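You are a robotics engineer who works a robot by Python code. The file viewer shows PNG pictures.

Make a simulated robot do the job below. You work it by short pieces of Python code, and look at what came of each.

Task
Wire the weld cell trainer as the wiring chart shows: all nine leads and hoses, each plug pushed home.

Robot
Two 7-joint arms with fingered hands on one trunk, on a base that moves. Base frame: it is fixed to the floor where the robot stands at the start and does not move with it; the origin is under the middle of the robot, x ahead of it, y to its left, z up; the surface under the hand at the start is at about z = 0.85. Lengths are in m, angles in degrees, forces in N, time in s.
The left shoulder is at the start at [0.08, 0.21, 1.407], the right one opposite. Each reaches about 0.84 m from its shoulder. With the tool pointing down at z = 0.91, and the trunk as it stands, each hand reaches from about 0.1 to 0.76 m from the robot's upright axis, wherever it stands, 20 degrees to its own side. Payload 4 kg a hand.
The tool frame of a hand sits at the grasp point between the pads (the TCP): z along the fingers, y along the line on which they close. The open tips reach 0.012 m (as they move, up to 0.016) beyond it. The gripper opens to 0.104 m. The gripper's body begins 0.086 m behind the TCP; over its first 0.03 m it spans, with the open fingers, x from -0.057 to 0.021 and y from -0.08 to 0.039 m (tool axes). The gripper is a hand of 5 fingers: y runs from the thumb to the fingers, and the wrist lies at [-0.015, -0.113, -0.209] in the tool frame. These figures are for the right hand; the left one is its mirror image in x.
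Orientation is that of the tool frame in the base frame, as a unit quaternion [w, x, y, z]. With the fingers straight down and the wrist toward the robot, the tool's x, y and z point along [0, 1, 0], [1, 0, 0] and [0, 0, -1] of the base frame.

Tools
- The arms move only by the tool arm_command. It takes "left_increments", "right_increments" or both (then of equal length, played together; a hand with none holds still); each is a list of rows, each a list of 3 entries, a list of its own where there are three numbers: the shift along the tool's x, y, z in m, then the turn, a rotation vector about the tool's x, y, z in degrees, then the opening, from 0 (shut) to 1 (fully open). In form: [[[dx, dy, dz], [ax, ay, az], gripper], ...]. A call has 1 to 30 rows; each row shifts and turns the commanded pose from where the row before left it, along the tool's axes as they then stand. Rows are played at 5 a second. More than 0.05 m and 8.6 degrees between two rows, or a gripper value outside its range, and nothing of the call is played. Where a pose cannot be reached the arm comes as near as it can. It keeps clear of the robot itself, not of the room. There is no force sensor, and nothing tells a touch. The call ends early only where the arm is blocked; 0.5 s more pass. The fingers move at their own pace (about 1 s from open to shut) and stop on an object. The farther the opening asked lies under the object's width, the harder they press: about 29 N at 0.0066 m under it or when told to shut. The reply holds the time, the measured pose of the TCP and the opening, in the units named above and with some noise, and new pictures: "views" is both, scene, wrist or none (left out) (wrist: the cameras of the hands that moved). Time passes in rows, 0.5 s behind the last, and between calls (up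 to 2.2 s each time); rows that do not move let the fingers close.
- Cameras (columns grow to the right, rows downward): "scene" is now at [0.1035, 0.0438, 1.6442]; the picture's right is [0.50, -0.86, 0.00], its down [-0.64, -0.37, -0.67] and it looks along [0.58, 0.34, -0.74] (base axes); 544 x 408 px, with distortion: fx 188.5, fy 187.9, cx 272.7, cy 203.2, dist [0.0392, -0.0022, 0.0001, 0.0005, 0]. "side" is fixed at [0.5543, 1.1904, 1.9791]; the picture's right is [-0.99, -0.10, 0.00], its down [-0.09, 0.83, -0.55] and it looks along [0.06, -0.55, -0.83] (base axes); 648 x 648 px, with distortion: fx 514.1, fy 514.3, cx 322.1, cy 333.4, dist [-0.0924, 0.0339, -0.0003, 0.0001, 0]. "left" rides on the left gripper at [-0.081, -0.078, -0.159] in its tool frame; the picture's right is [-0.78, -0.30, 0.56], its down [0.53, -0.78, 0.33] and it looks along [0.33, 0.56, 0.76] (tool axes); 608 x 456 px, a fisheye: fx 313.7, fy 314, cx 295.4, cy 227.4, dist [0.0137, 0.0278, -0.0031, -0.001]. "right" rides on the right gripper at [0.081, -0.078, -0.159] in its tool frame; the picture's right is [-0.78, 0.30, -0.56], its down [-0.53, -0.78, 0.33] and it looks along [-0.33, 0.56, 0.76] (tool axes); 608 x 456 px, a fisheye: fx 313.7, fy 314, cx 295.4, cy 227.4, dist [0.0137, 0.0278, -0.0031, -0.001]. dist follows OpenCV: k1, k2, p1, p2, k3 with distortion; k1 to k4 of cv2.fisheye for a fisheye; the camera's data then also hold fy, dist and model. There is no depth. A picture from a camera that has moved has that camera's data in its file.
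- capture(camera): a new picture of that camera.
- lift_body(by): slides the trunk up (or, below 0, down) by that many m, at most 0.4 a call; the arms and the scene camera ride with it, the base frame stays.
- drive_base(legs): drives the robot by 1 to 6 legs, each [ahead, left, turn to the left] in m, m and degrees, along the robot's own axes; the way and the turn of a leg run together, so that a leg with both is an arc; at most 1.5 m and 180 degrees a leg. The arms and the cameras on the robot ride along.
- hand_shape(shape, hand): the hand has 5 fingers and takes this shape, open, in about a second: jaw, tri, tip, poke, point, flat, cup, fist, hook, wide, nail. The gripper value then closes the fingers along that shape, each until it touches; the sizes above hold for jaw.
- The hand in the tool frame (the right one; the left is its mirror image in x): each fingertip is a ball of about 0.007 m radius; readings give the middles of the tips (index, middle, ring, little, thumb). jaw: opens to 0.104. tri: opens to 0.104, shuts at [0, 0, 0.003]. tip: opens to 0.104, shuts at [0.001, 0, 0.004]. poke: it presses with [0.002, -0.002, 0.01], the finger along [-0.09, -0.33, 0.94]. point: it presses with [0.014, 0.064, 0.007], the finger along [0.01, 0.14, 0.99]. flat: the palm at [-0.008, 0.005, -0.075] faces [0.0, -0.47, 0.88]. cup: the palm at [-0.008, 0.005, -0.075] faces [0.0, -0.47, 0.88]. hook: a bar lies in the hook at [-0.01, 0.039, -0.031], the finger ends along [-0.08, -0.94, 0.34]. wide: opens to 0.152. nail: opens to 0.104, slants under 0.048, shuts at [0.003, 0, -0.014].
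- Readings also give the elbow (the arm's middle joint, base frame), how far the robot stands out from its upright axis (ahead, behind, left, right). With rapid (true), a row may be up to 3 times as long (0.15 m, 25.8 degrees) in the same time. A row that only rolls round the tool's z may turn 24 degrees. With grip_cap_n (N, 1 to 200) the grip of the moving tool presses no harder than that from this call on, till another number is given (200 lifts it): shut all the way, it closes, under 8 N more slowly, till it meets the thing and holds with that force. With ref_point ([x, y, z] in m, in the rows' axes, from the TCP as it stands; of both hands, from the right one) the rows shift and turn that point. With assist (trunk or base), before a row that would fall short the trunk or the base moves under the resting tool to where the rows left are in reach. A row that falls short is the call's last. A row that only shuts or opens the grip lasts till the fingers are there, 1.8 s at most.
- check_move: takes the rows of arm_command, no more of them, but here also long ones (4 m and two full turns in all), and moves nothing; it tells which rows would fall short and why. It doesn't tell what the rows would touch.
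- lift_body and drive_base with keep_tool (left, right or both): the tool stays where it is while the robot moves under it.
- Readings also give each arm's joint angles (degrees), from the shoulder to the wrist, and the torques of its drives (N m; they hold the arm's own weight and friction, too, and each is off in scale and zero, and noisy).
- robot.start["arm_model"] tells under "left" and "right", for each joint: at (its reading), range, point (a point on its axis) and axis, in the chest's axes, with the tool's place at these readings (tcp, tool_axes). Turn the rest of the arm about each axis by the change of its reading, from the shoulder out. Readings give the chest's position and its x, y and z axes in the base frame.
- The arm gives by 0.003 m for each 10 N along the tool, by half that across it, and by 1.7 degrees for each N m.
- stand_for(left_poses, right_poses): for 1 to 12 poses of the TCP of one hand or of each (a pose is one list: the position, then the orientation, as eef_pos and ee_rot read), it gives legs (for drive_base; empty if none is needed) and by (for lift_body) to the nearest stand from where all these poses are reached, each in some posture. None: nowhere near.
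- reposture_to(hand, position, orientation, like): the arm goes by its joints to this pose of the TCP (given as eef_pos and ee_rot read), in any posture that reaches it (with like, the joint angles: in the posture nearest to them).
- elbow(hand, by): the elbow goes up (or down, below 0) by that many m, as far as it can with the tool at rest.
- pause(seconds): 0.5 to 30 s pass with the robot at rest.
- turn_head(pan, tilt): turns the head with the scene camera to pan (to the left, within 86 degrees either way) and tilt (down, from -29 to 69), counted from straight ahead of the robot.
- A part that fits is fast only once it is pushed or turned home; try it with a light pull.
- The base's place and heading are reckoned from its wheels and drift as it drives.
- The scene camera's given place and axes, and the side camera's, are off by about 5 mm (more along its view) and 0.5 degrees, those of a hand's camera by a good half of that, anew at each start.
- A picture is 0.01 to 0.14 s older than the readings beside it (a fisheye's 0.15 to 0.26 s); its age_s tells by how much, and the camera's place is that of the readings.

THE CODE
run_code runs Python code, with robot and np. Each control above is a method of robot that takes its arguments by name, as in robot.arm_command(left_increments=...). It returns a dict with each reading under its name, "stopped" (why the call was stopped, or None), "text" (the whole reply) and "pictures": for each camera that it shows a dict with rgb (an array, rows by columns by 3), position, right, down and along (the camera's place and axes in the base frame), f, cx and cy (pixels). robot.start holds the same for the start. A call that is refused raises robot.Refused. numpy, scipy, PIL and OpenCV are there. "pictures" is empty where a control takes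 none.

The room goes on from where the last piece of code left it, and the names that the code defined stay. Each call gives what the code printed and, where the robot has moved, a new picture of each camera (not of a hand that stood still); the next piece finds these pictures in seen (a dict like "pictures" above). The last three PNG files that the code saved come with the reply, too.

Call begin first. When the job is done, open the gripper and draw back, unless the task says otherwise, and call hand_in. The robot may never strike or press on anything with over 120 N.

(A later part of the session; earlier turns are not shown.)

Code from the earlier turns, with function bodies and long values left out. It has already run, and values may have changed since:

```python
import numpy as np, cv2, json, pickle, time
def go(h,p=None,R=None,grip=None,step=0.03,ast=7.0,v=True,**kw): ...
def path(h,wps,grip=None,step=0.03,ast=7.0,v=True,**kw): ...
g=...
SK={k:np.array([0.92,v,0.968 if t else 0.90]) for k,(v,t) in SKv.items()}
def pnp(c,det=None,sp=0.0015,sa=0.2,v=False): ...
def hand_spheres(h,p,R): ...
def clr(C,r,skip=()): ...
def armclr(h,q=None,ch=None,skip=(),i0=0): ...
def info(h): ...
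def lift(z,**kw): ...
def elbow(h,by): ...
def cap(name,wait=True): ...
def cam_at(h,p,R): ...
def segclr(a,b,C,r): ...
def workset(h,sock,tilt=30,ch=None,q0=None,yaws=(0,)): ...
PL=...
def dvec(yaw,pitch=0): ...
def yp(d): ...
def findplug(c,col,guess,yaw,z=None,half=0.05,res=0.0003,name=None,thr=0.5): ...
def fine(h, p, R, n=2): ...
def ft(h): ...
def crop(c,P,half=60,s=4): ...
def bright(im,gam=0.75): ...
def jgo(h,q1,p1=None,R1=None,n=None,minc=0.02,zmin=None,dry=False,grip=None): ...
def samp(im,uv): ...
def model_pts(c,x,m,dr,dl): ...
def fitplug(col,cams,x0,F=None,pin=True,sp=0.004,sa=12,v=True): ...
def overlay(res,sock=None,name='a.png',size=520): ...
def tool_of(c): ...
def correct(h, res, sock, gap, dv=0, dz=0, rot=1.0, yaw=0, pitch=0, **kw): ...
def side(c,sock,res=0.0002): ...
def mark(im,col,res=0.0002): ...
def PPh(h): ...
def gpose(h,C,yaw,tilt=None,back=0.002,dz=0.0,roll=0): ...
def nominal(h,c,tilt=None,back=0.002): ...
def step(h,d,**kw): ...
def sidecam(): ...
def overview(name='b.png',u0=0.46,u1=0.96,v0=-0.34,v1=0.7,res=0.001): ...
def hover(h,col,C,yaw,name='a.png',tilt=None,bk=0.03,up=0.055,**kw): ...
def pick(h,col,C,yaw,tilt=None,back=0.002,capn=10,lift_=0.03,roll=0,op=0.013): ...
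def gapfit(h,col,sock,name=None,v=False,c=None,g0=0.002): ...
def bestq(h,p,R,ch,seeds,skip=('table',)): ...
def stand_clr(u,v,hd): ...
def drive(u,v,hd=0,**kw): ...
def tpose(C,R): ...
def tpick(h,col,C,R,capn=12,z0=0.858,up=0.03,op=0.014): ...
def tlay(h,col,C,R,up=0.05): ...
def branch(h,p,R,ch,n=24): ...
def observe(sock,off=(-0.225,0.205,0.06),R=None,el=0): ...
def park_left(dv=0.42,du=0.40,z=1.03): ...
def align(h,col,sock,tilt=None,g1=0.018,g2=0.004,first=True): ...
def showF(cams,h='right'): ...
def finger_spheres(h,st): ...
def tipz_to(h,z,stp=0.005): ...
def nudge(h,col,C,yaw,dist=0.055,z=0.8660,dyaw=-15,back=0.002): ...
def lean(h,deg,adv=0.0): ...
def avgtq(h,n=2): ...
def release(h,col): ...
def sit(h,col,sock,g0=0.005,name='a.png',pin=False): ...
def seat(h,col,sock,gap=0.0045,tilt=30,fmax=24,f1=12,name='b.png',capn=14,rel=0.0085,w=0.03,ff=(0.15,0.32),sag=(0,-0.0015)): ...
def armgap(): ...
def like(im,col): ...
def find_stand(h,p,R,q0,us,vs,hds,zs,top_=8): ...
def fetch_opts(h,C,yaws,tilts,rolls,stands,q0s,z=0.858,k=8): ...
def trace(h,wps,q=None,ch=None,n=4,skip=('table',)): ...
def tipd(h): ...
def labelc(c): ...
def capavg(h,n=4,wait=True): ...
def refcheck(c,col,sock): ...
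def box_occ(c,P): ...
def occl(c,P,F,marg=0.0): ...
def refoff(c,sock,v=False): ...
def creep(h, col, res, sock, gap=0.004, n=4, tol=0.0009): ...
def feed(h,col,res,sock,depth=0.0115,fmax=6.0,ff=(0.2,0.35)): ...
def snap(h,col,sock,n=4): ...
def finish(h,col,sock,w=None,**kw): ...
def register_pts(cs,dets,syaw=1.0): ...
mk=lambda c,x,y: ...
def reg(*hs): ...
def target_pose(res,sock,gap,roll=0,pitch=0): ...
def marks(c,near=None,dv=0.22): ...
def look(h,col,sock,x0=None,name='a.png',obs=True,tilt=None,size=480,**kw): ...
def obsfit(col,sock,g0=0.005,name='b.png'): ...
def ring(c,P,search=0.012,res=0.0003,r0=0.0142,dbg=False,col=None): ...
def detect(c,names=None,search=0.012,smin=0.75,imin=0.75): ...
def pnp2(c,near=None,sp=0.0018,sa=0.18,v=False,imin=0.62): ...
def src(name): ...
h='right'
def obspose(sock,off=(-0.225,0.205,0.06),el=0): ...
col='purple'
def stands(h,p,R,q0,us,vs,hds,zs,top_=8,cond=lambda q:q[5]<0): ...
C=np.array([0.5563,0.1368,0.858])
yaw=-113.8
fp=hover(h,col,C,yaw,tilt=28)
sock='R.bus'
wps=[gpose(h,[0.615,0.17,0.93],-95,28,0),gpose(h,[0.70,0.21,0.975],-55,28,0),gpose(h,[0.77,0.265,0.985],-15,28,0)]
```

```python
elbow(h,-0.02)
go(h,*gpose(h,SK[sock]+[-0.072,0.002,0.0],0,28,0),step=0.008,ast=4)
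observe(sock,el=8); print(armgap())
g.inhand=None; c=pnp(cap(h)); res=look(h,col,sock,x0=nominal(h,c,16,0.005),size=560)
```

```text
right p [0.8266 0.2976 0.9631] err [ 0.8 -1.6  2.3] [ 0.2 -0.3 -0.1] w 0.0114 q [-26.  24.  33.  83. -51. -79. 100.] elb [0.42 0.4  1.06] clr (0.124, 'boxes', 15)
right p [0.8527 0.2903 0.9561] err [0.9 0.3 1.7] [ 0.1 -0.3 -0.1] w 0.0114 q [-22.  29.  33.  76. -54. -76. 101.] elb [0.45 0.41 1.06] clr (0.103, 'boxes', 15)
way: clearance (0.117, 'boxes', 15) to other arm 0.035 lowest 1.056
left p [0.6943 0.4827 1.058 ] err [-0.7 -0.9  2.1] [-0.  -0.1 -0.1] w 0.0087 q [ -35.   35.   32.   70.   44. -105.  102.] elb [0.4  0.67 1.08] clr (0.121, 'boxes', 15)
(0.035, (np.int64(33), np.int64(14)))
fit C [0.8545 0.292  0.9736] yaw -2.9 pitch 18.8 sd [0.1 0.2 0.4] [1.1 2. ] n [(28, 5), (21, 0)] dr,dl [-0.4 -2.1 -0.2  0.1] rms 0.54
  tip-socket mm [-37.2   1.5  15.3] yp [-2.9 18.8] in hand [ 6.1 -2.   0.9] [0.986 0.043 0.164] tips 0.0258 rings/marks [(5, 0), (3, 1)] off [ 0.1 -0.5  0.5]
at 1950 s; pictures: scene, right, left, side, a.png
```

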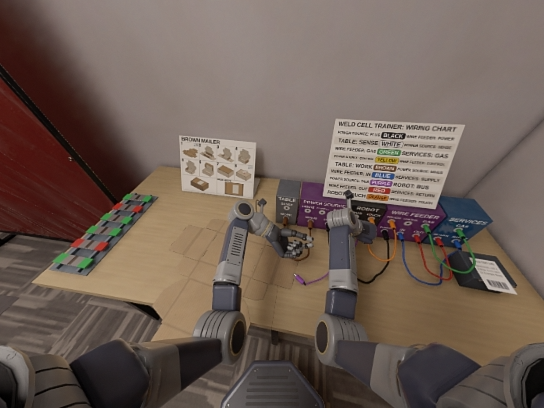

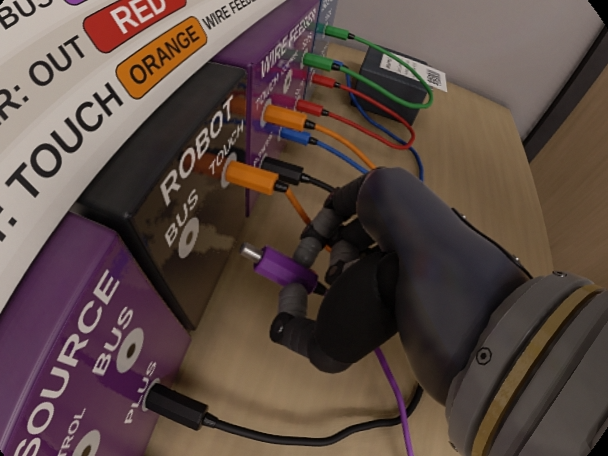

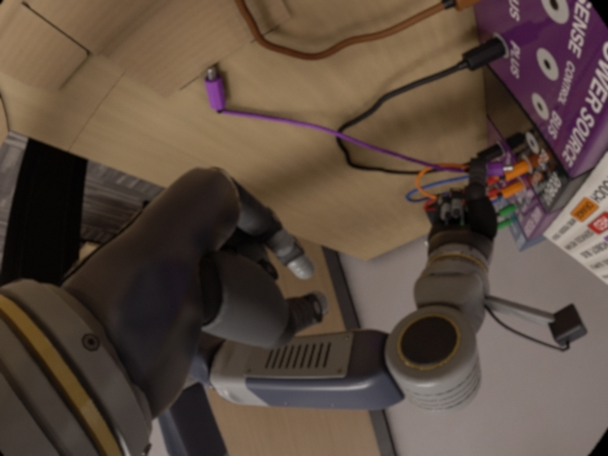

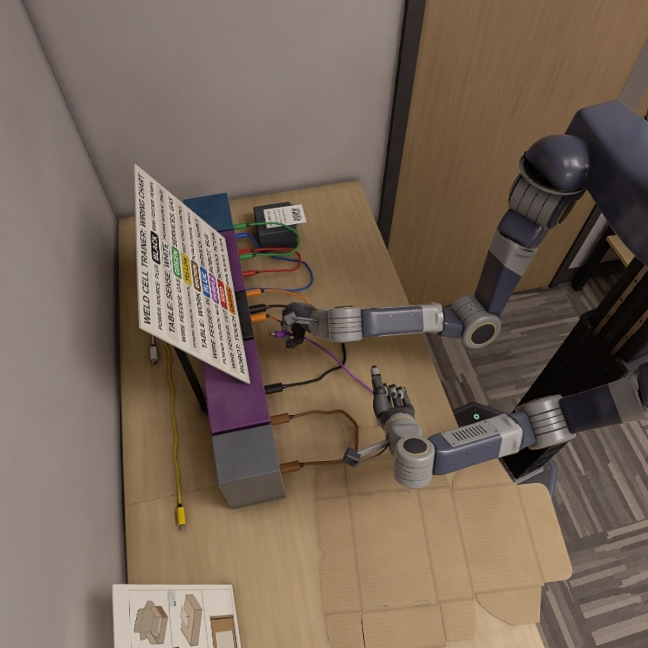

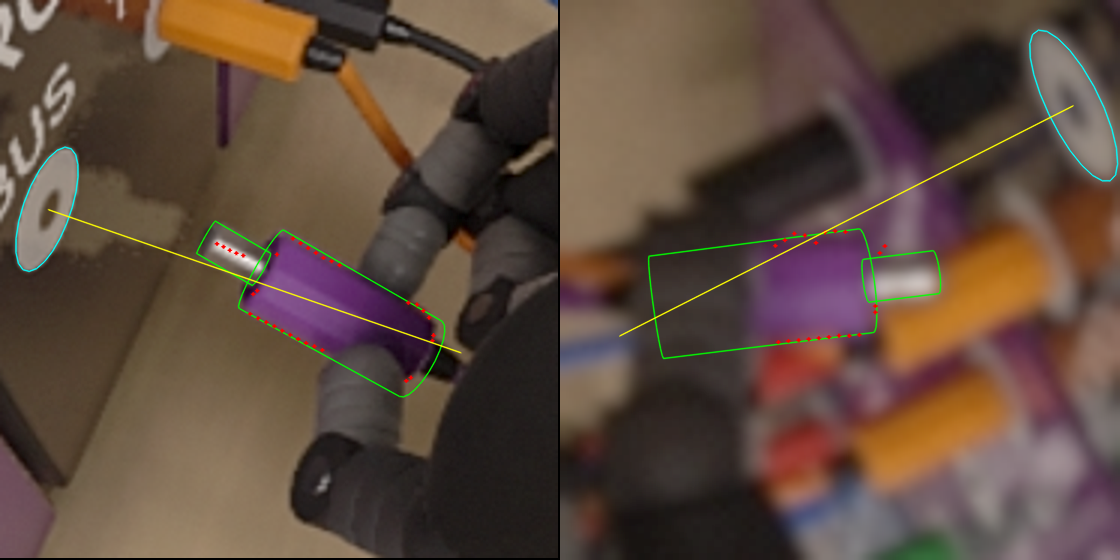

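```python
for roll in (0,8):
  for pit in (0,4):
    p,R=target_pose(res,sock,-0.012,roll,pit); print(roll,pit,clr(*hand_spheres(h,p,R),('table',)))
correct(h,res,sock,0.028,rot=0.8); res=look(h,col,sock,size=560); print(armclr(h,skip=('table',)))
```

```text
0 0 (0.012, 'boxes', 0)
0 4 (0.012, 'boxes', 0)
8 0 (0.012, 'boxes', 0)
8 4 (0.012, 'boxes', 0)
correct: turn 15.2 shift [ 3.7 -2.8 -6.6]
right p [0.855  0.2863 0.9498] err [-0.6 -0.9  2. ] [-0.1  0.   0.1] w 0.0096 q [-16.  39.  33.  65. -56. -83.  88.] elb [0.49 0.42 1.09] clr (0.06, 'chart', 15)
fit C [0.8628 0.2911 0.9672] yaw 5.1 pitch 13.3 sd [0.2 0.2 0.4] [1.2 2.2] n [(29, 5), (23, 0)] dr,dl [-0.5 -1.1  2.5 -1.9] rms 0.73
  tip-socket mm [-28.1   4.7   6.1] yp [ 5.1 13.3] in hand [ 7.8 -2.4 -0.5] [ 0.999 -0.05  -0.005] tips 0.0258 rings/marks [(3, 4), (2, 1)] off [0.6 1.3 1. ]
(0.055, 'boxes', 0)
at 1953 s; pictures: scene, right, side, a.png
```

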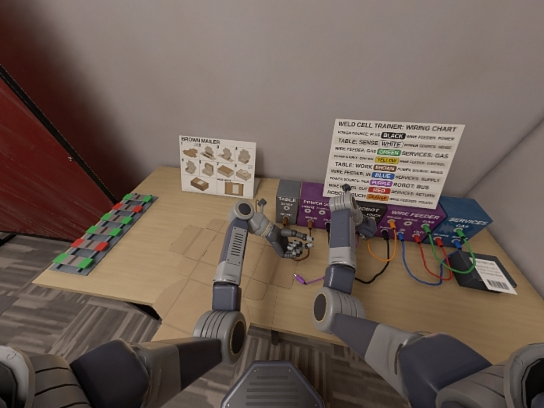

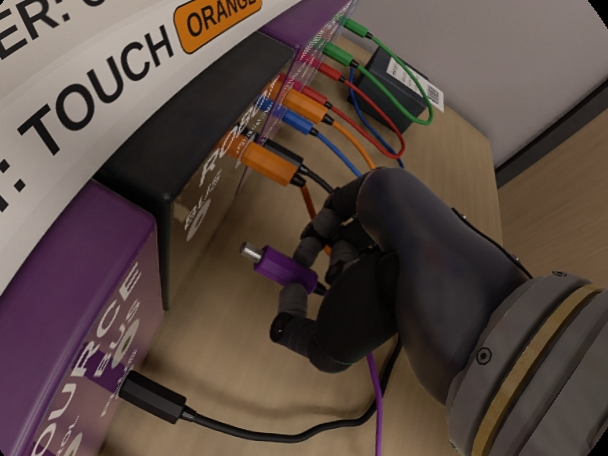

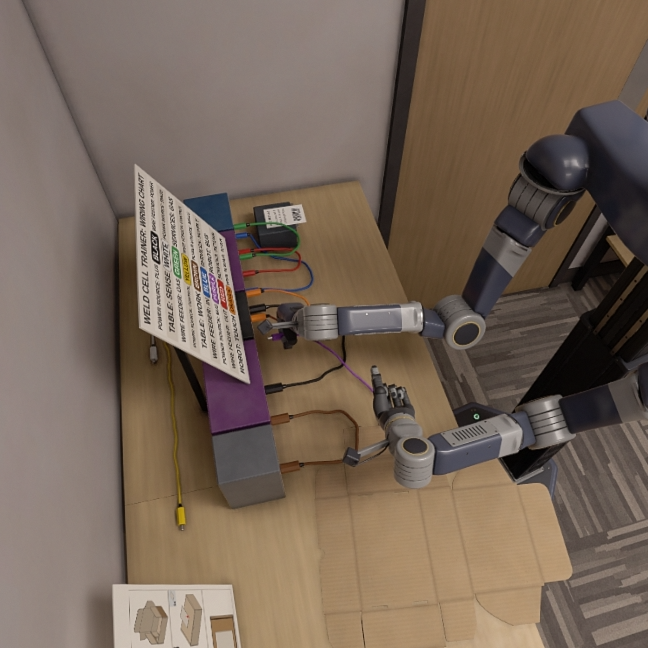

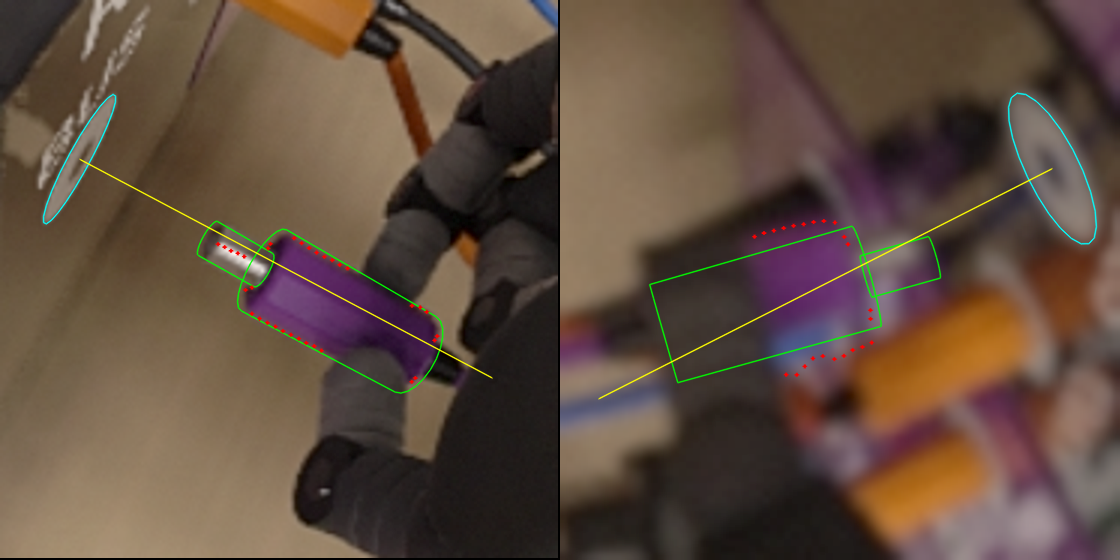

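```python
open('lib39.py','w').write('''
_like0=globals().get('_like0',like)
def like(im,col):
    if col=='purple':
        f=im.astype(np.float32)+4; R,Gn,B=f[...,0],f[...,1],f[...,2]; S=R+Gn+B
        return (np.minimum(R*1.1,B)-Gn)/S*5+0.2
    return _like0(im,col)
''')
exec(open('lib39.py').read())
observe(sock,el=20); print(armgap())
g.inhand=None; c=pnp2(cap(h),sock); res=look(h,col,sock,x0=nominal(h,c,9,0.006),size=560)
```

```text
left p [0.6924 0.4607 1.0956] err [-2.6 -0.4  1.1] [ 0.1 -0.2  0. ] w 0.0087 q [ -37.   41.   26.   76.   34. -110.  114.] elb [0.42 0.65 1.09] clr (0.166, 'boxes', 15)
(-0.0, (np.int64(33), np.int64(27)))
fit C [0.8627 0.29   0.9655] yaw 2.6 pitch 9.1 sd [0.2 0.2 0.4] [1.1 2. ] n [(29, 5), (23, 0)] dr,dl [-0.4 -0.9 -0.3 -1.3] rms 0.35
  tip-socket mm [-27.8   2.3   2.2] yp [2.6 9.1] in hand [ 7.2 -1.5  1.2] [ 0.998 -0.007  0.067] tips 0.0258 rings/marks [(3, 4), (3, 2)] off [0.7 1.2 1. ]
at 1956 s; pictures: scene, left, side, a.png
```

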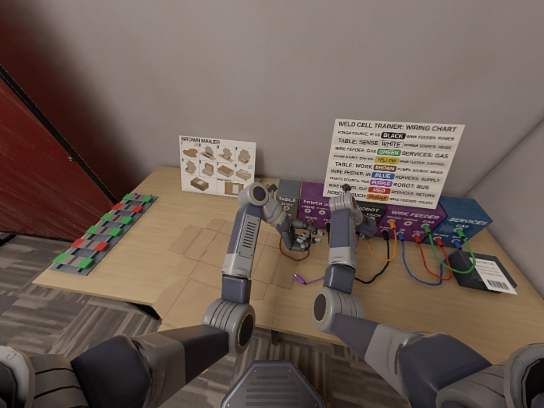

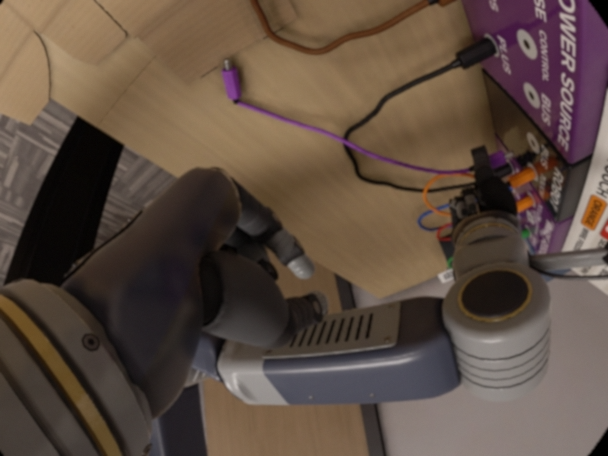

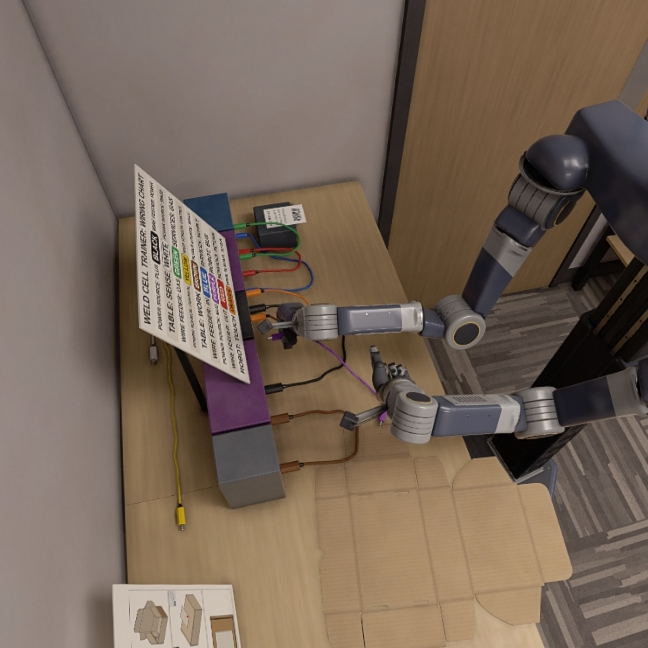

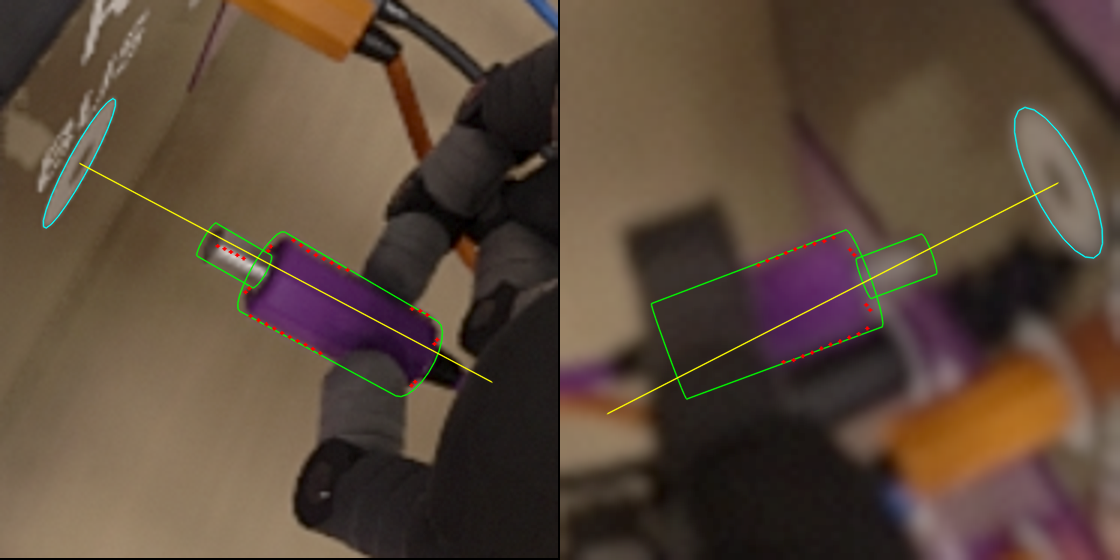

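```python
observe(sock,off=(-0.225,0.235,0.06),el=17); print(armgap())
for pit in (0,3,6):
    p,R=target_pose(res,sock,-0.012,0,pit); C_,r_=hand_spheres(h,p,R); print(pit,clr(C_[14:],r_[14:],('table',)))
correct(h,res,sock,0.018,rot=1.0,pitch=5); res=look(h,col,sock,name=None); print(armclr(h,skip=('table',)))
res=creep(h,col,res,sock,gap=0.005,n=4); print(armclr(h,skip=('table',)),armgap(),ft(h))
```

```text
left p [0.6955 0.4988 1.0947] err [0.5 2.6 0.6] [ 0.3 -0.2 -0.1] w 0.0087 q [ -33.   40.   28.   77.   37. -113.  111.] elb [0.42 0.67 1.09] clr (0.162, 'boxes', 15)
(0.035, (np.int64(33), np.int64(27)))
0 (-0.006, 'chart', 1)
3 (0.002, 'chart', 1)
6 (0.01, 'chart', 1)
correct: turn 4.9 shift [ 8.3 -0.6  0.5]
right p [0.8626 0.2859 0.9514] err [-1.3 -0.7  3.1] [ 0.2 -0.   0.1] w 0.0096 q [-14.  44.  32.  58. -58. -86.  90.] elb [0.52 0.42 1.1 ] clr (0.037, 'chart', 15)
fit C [0.8712 0.2885 0.9664] yaw -2.3 pitch -0.1 sd [0.3 0.3 0.5] [1.8 3.6] n [(29, 5), (22, 0)] dr,dl [-0.4 -0.8  0.1  0.3] rms 0.66
  tip-socket mm [-18.8  -1.8  -1.6] yp [-2.3 -0.1] in hand [ 7.8 -1.7  0.7] [0.987 0.037 0.155] tips 0.0258 rings/marks [(0, 4), (3, 1)] off [-0.1  0.1  0.3]
(0.037, 'chart', 15)
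  tip-socket mm [-12.1  -0.9  -0.6] yp [-2.6 -1.2] in hand [ 8.  -2.   0.1] [0.984 0.041 0.175] tips 0.0258 rings/marks [(0, 4), (3, 0)] off [-0.2 -0.6  1.4]
  tip-socket mm [-7.2 -0.1  0.4] yp [-0.6  3.3] in hand [ 6.9 -1.   2. ] [0.995 0.007 0.097] tips 0.0258 rings/marks [(0, 4), (3, 0)] off [ 0.2 -1.   1.2]
  tip-socket mm [-4.8 -0.1 -0.6] yp [-0.8  3.2] in hand [ 7.  -1.1  1.8] [0.995 0.009 0.098] tips 0.0258 rings/marks [(0, 4), (3, 0)] off [-0.1 -0.7  0.5]
(0.025, 'chart', 15) (0.032, (np.int64(33), np.int64(26))) (0.0096, [0.004, 0.0114, -0.013], [0.0027, -0.0143, -0.0148])
at 1962 s; pictures: scene, right, left, side, a.png
```

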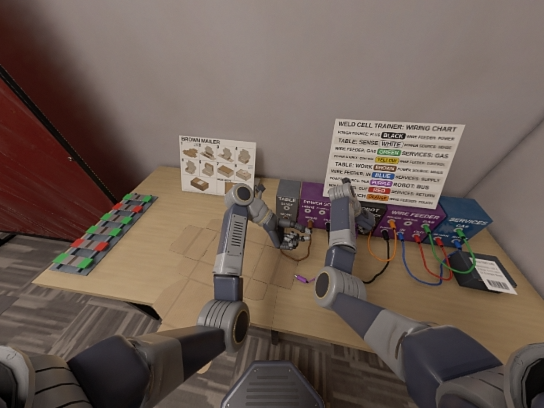

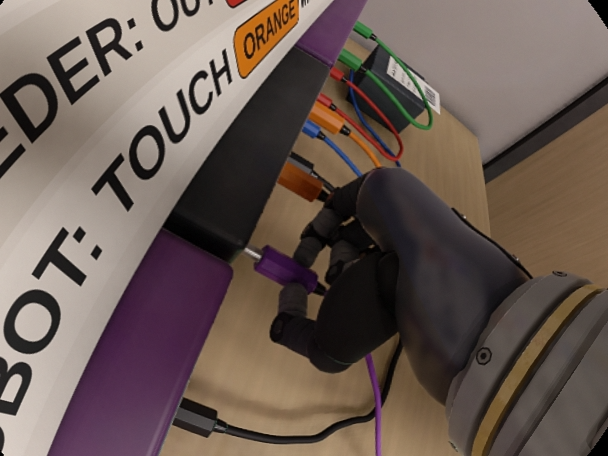

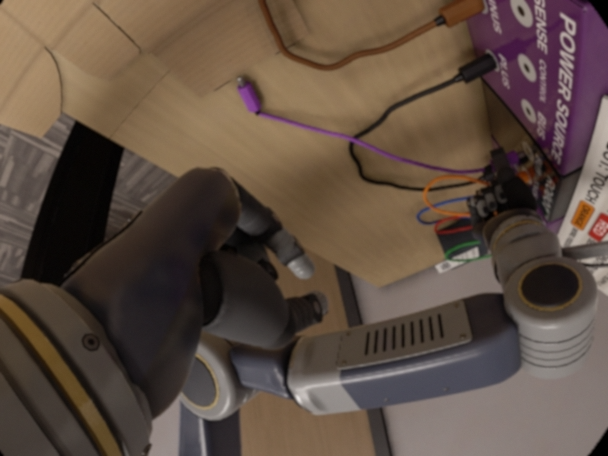

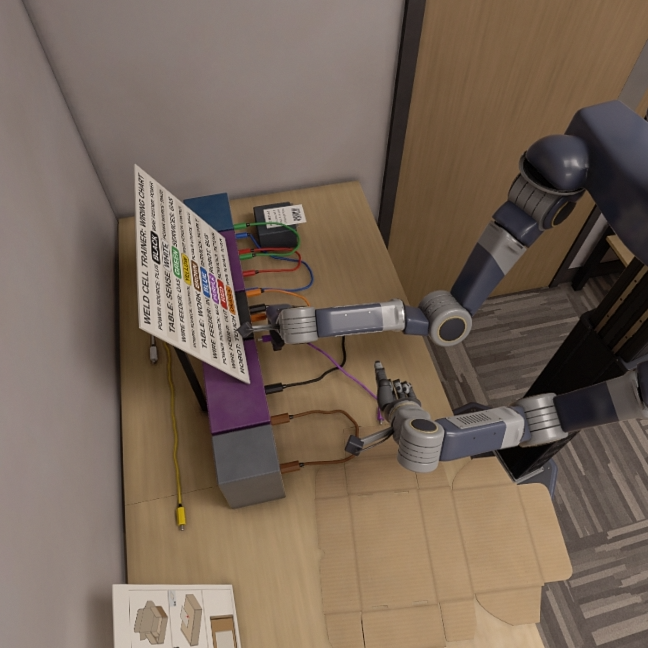

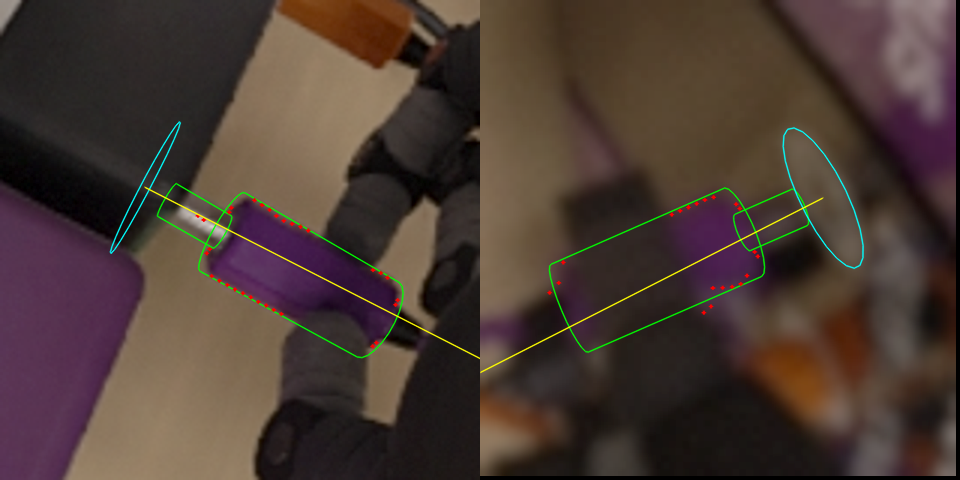

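```python
d=feed(h,col,res,sock,depth=0.0095); gl,r=obsfit(col,sock); print(armclr(h,skip=('table',)))
```

```text
feed [(-2.5, -1.4, -0.1, 0.1), (-1.4, -1.7, 0.4, 0.4), (1.3, -1.4, -0.1, 0.4), (2.9, -0.8, -0.4, 1.5), (3.1, -0.1, -0.8, 2.3), (5.5, -0.9, 0.0, 2.8), (6.7, -1.0, 0.9, 3.7), (7.6, 0.6, 1.3, 4.5), (8.7, 0.9, 1.3, 6.1)] 0.0264
  obs front [-4.8  0.3  0.4] pitch -0.6
(0.013, 'chart', 15)
at 1970 s; pictures: scene, right, side, b.png
```

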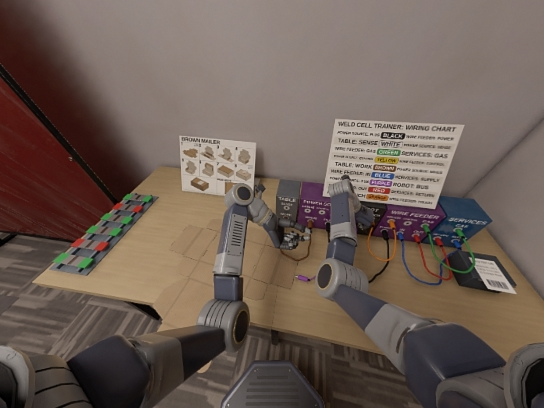

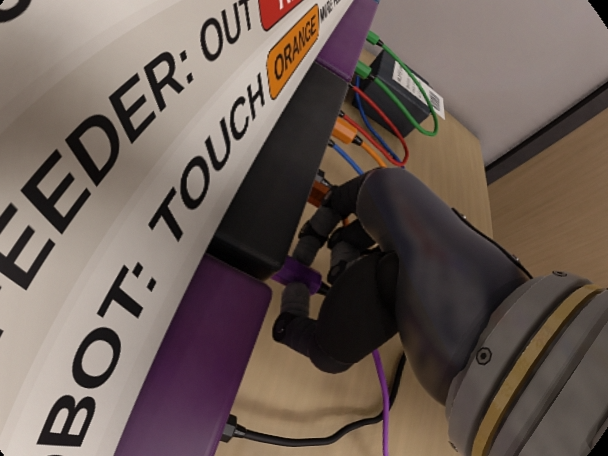

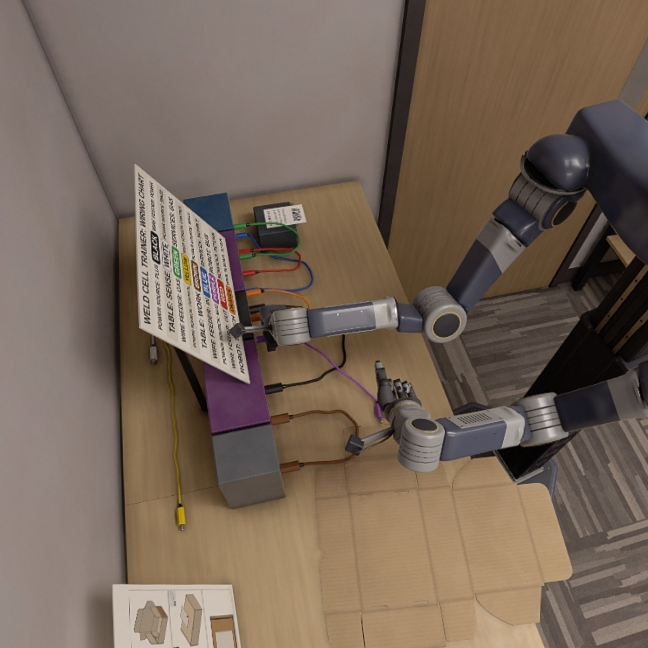

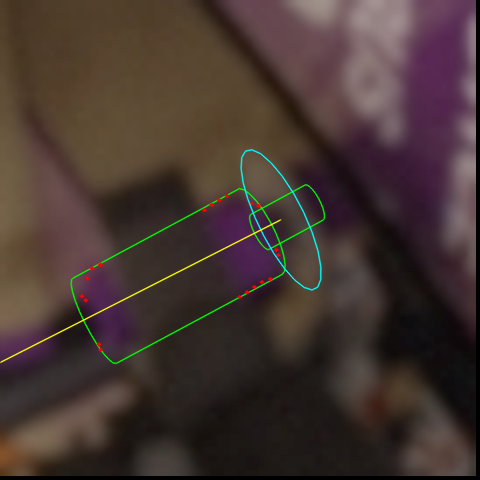

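```python
gl=snap(h,col,sock,3); print(gl,armclr(h,skip=('table',)))
```

```text
obs front [-3.7  0.3  0.6] pitch -0.5
  +F [ 1.1 -0.5  0. ] 0.0264
  obs front [-0.9  0.9  0.8] pitch -0.1
  +F [-0.5 -0.9 -0.4] 0.0259
0.0008749032498795994 (0.01, 'chart', 15)
at 1972 s; pictures: scene, right, side, b.png
```

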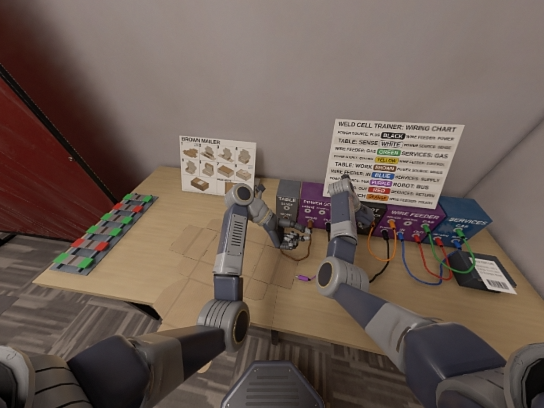

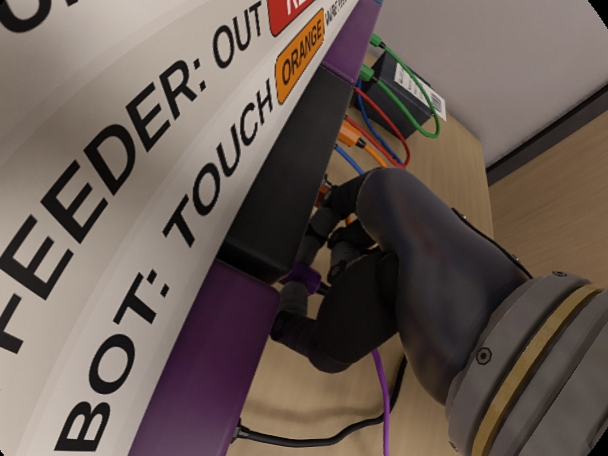

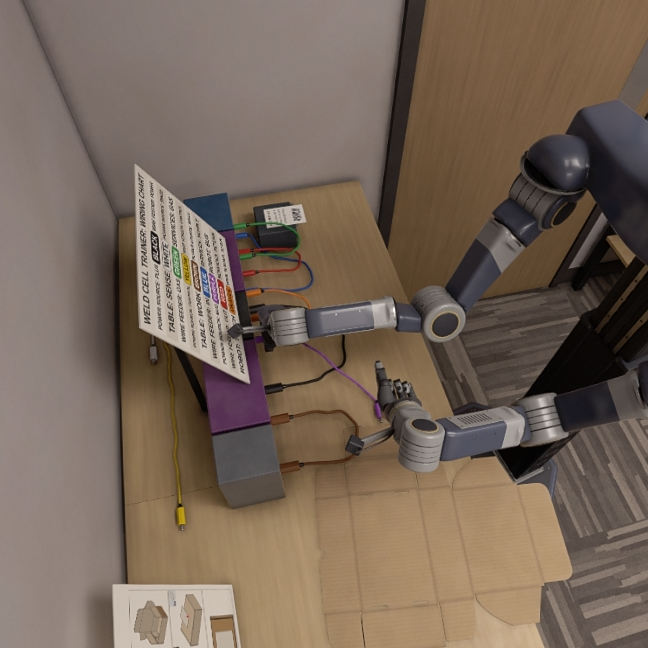

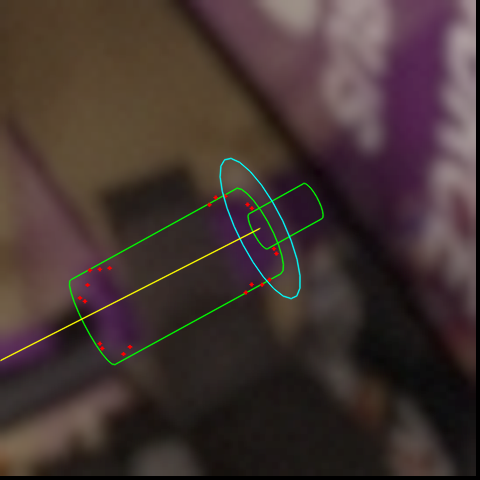

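```python
gp=finish(h,col,sock); print(gp,g.seated); info(h); print(armgap())
```

```text
fit C [0.9017 0.291  0.9701] yaw -0.7 pitch -0.6 sd [0.2 0.1 0.1] [0.5 0.9] n [(46, 0), (46, 0)] dr,dl [-0.7 -1.2 -0.9 -0.9] rms 0.49
  front [-0.3  1.8  1.9] tail [-36.3   2.3   2.3]
push dp [-0.8 -0.2  1.2] cmd [2.  0.1 0.1] F [1.9 0.7 1.4] gap 0.7
push dp [ 0.8 -2.5  0.1] cmd [4.  0.1 0.3] F [4.4 1.4 2.1] gap -1.0
push dp [-0.4 -2.7 -0.7] cmd [6.  0.2 0.4] F [6.3 3.  4. ] gap -1.0
push dp [-0.4 -2.9 -0.3] cmd [8.  0.2 0.5] F [8.5 2.5 4.5] gap -0.8
push dp [-0.5 -3.  -0.2] cmd [10.   0.3  0.6] F [11.5  2.7  6. ] gap -1.2
end dp [-0.4 -3.3 -0.5] cmd [12.   0.3  0.6] F [13.   3.7  7.9] gap -1.0 w 0.0035 0.0039
gap pushed -0.7 after -0.5
-0.5 {'S.supply': 'blue', 'W.in': 'blue', 'S.return': 'red', 'W.out': 'red', 'P.plus': 'black', 'W.power': 'black', 'T.work': 'brown', 'P.minus': 'brown', 'W.gas': 'green', 'S.gas': 'green', 'W.touch': 'orange', 'R.touch': 'orange', 'R.bus': 'purple'}
right p [0.8598 0.287  1.0071] err [-0.8 -0.5  0.9] [ 0. -0. -0.] w 0.0276 q [-20.  32.  31.  81. -54. -80.  96.] elb [0.46 0.41 1.07] clr (0.116, 'boxes', 12)
(0.048, (np.int64(33), np.int64(28)))
at 1999 s; pictures: scene, right, side, a.png, b.png
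```

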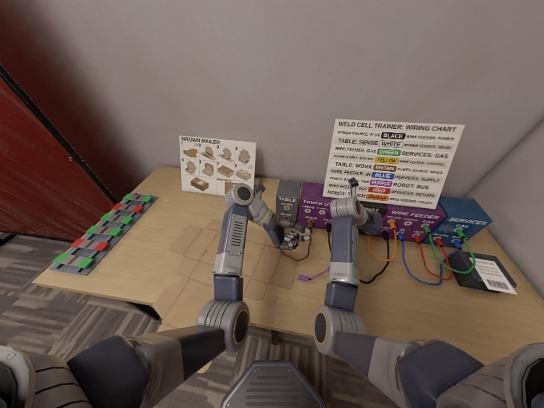

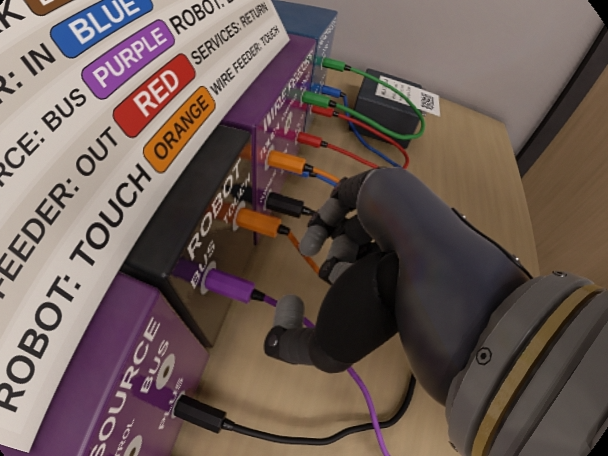

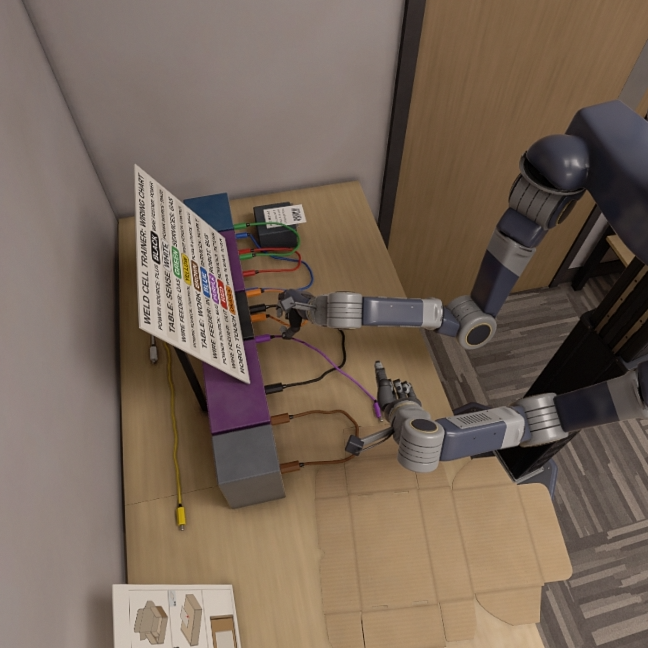

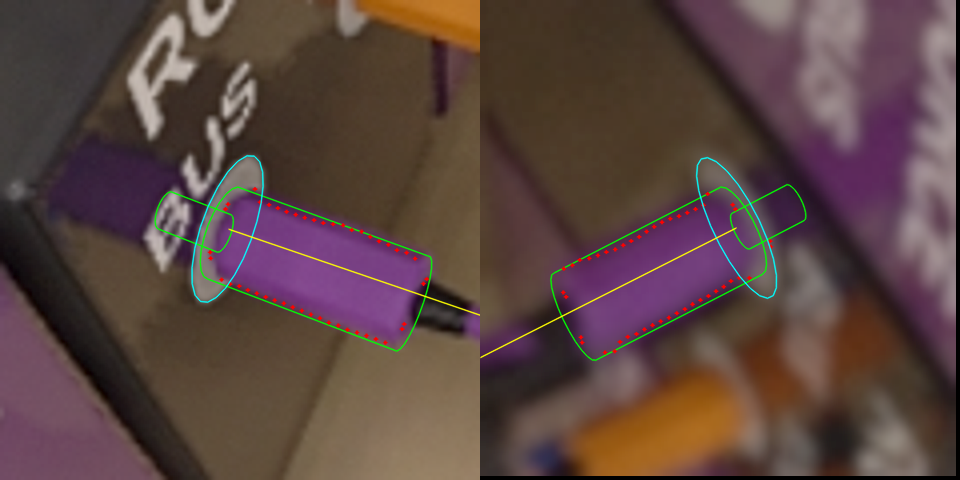

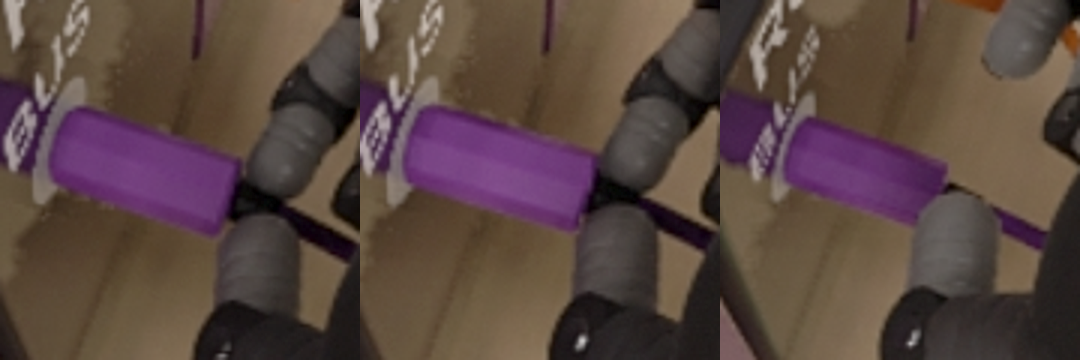

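```python
PL['purple']=dict(PL['purple'],L=0.0354,r=0.0082)
step(h,[-0.03,0,0.03]); park_left(dv=0.40,du=0.38,z=1.05)
c=overview(); f0=findplug(c,col,[0.665,0.475],100,name='a.png'); C,yaw=f0
drive(0.15,0.61,8); lift(1.35)
go(h,*gpose(h,[0.77,0.41,1.03],45,22,0)); reg()
trace(h,[gpose(h,[0.70,0.44,0.98],75,28,0),gpose(h,C,yaw,28,0.03,0.055),gpose(h,C,yaw,28,0.005)])
fp=hover(h,col,C,yaw,tilt=28)
```

```text
way: clearance (0.128, 'card', 23) to other arm 0.096 lowest 1.05
left p [0.5246 0.9877 1.0516] err [-0.   2.   1.6] [0.1 0.1 0.2] w 0.0087 q [  27.   16.   26.  118.   20. -104.  -20.] elb [0.32 0.78 1.04] clr (0.123, 'card', 23)
purple at [0.6666 0.4777 0.8577] yaw 89.0 len 41.5 wid 17.4
base [0.1523 0.6088 8.4182] (0.07, 'leg') []
chest [0.1539 0.6117 1.3464] []
right p [0.7721 0.4099 1.0157] err [-0.3 -1.  -0.4] [ 0.3 -0.1 -0.4] w 0.0276 q [-15.  25.  28.  91. -20. -72.  44.] elb [0.36 0.46 1.07] clr (0.188, 'table', 23)
register n [10] shift mm [1.  0.4 1.7] yaw -0.06 rms 0.08
register n [10] shift mm [-0.1  0.   0.1] yaw 0.0 rms 0.07
base [0.1536 0.61   8.3629]
   [0.702 0.443 0.966] [-10.   9.  30.  97.  18. -65.   9.] 0.0001 (0.175, 'boxes', 1)
   [0.667 0.452 0.899] [ -7.   4.  31.  88.  33. -62. -14.] 0.0 (0.166, 'card', 29)
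   [0.668 0.477 0.844] [-10.   3.  29.  79.  36. -51. -16.] 0.0 (0.139, 'card', 29)
right p [0.6685 0.4511 0.898 ] err [ 1.4 -0.5 -1.4] [ 0.1 -0.3 -0.3] w 0.0286 q [ -6.   4.  30.  88.  34. -62. -15.] elb [0.26 0.42 1.05] clr (0.112, 'table', 12)
pnp n 10 rms 0.045 dp mm [-0.3 -0.1  0.3] da [ 0.13  0.   -0.14]
purple at [0.6659 0.4803 0.8577] yaw 89.5 len 38.7 wid 17.6
at 2014 s; pictures: scene, right, left, side, b.png, a.png
```

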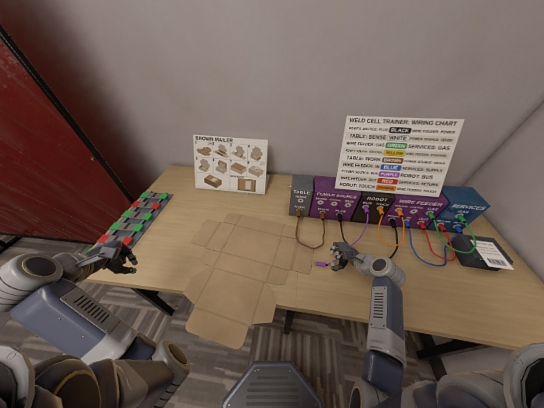

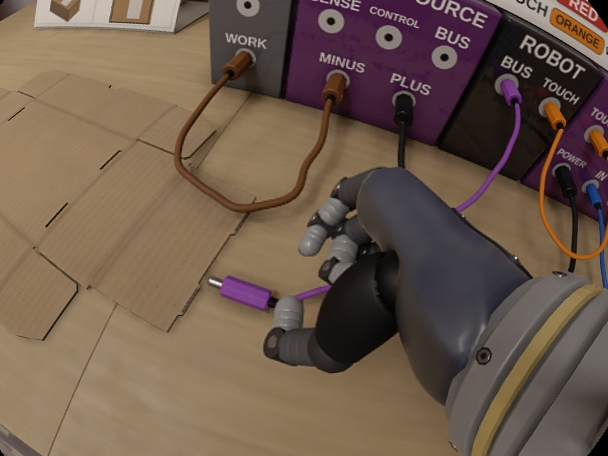

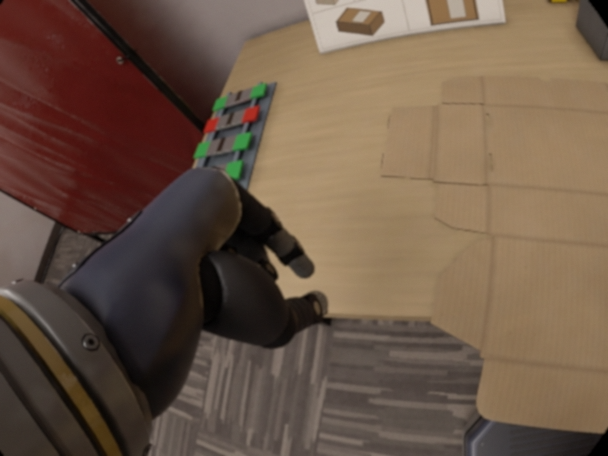

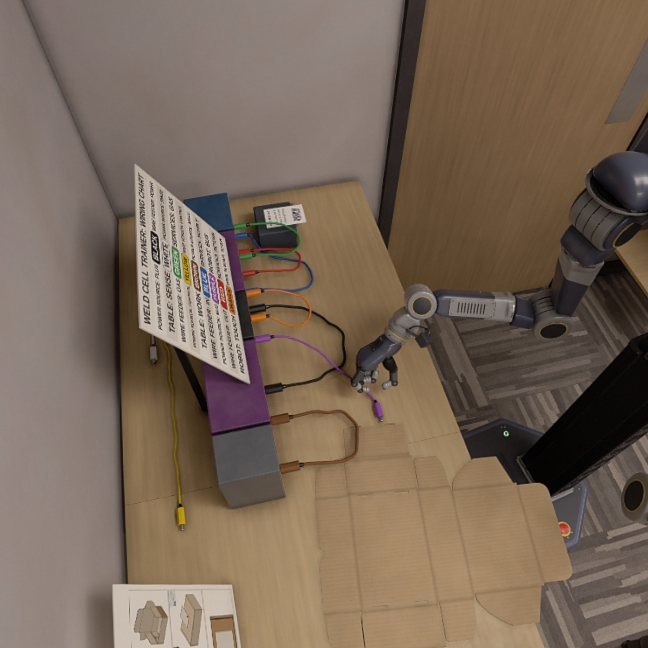

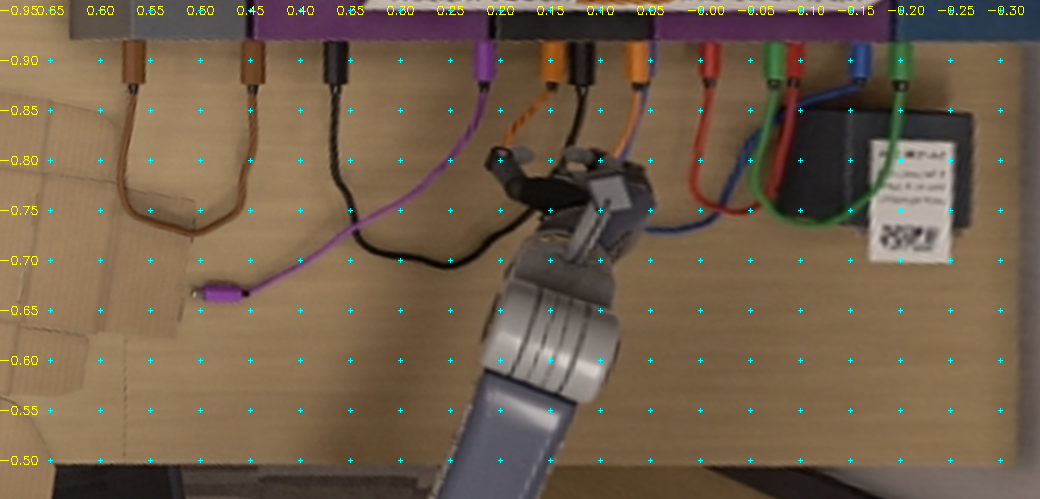

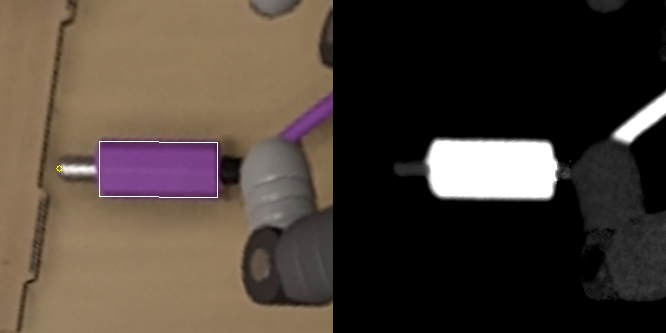

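```python
sock='P.bus'
pick(h,col,fp[0],fp[1],tilt=29,back=0.0045); print(tipd(h))
if tipd(h)>0.02:
    go(h,grip=0.0,grip_cap_n=12,v=False)
    wps=[gpose(h,[0.695,0.465,0.93],72,29,0),gpose(h,[0.75,0.445,0.97],42,29,0),gpose(h,[0.795,0.405,0.98],15,29,0)]
    path(h,wps,step=0.012,ast=4); print(tipd(h))
    drive(0.225,0.60,8,keep_tool='right'); reg()
    go(h,*gpose(h,SK[sock]+[-0.075,0.004,0.002],0,29,0),step=0.012,ast=4)
```

```text
dz 0.001 tips z [0.8578 0.8585] F [ 1.   1.3 -4.8]
held (0.0119, [0.0036, 0.0066, -0.0132], [0.0036, -0.022, -0.0158])
right p [0.6676 0.4793 0.8743] err [ 0.5 -0.6  0.1] [ 0.   0.2 -0.5] w 0.0062 q [ -8.   3.  28.  84.  35. -55. -13.] elb [0.26 0.42 1.05] clr (0.087, 'table', 12)
lifted (0.0062, [0.0029, 0.0074, -0.0116], [0.0035, -0.0167, -0.0134])
0.0242
right p [0.7994 0.4039 0.9666] err [ 0.2 -1.1  0.1] [-0.1 -0.4 -0.4] w 0.0049 q [-20.  27.  28.  75. -46. -66.  92.] elb [0.36 0.48 1.08] clr (0.162, 'boxes', 15)
0.0258
base [0.2239 0.6033 8.3629] (0.057, 'leg') []
register n [8] shift mm [-0.8 -1.8  0.5] yaw -0.18 rms 0.08
register n [8] shift mm [-0.   0.   0.1] yaw 0.0 rms 0.08
base [0.2241 0.6038 8.1814]
right p [0.848  0.3679 0.9559] err [-1.1 -1.1 -0.6] [-0.3  0.   0.2] w 0.0049 q [-22.  28.  28.  72. -53. -74. 106.] elb [0.44 0.47 1.08] clr (0.104, 'boxes', 15)
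at 2033 s; pictures: scene, right, left, side
```

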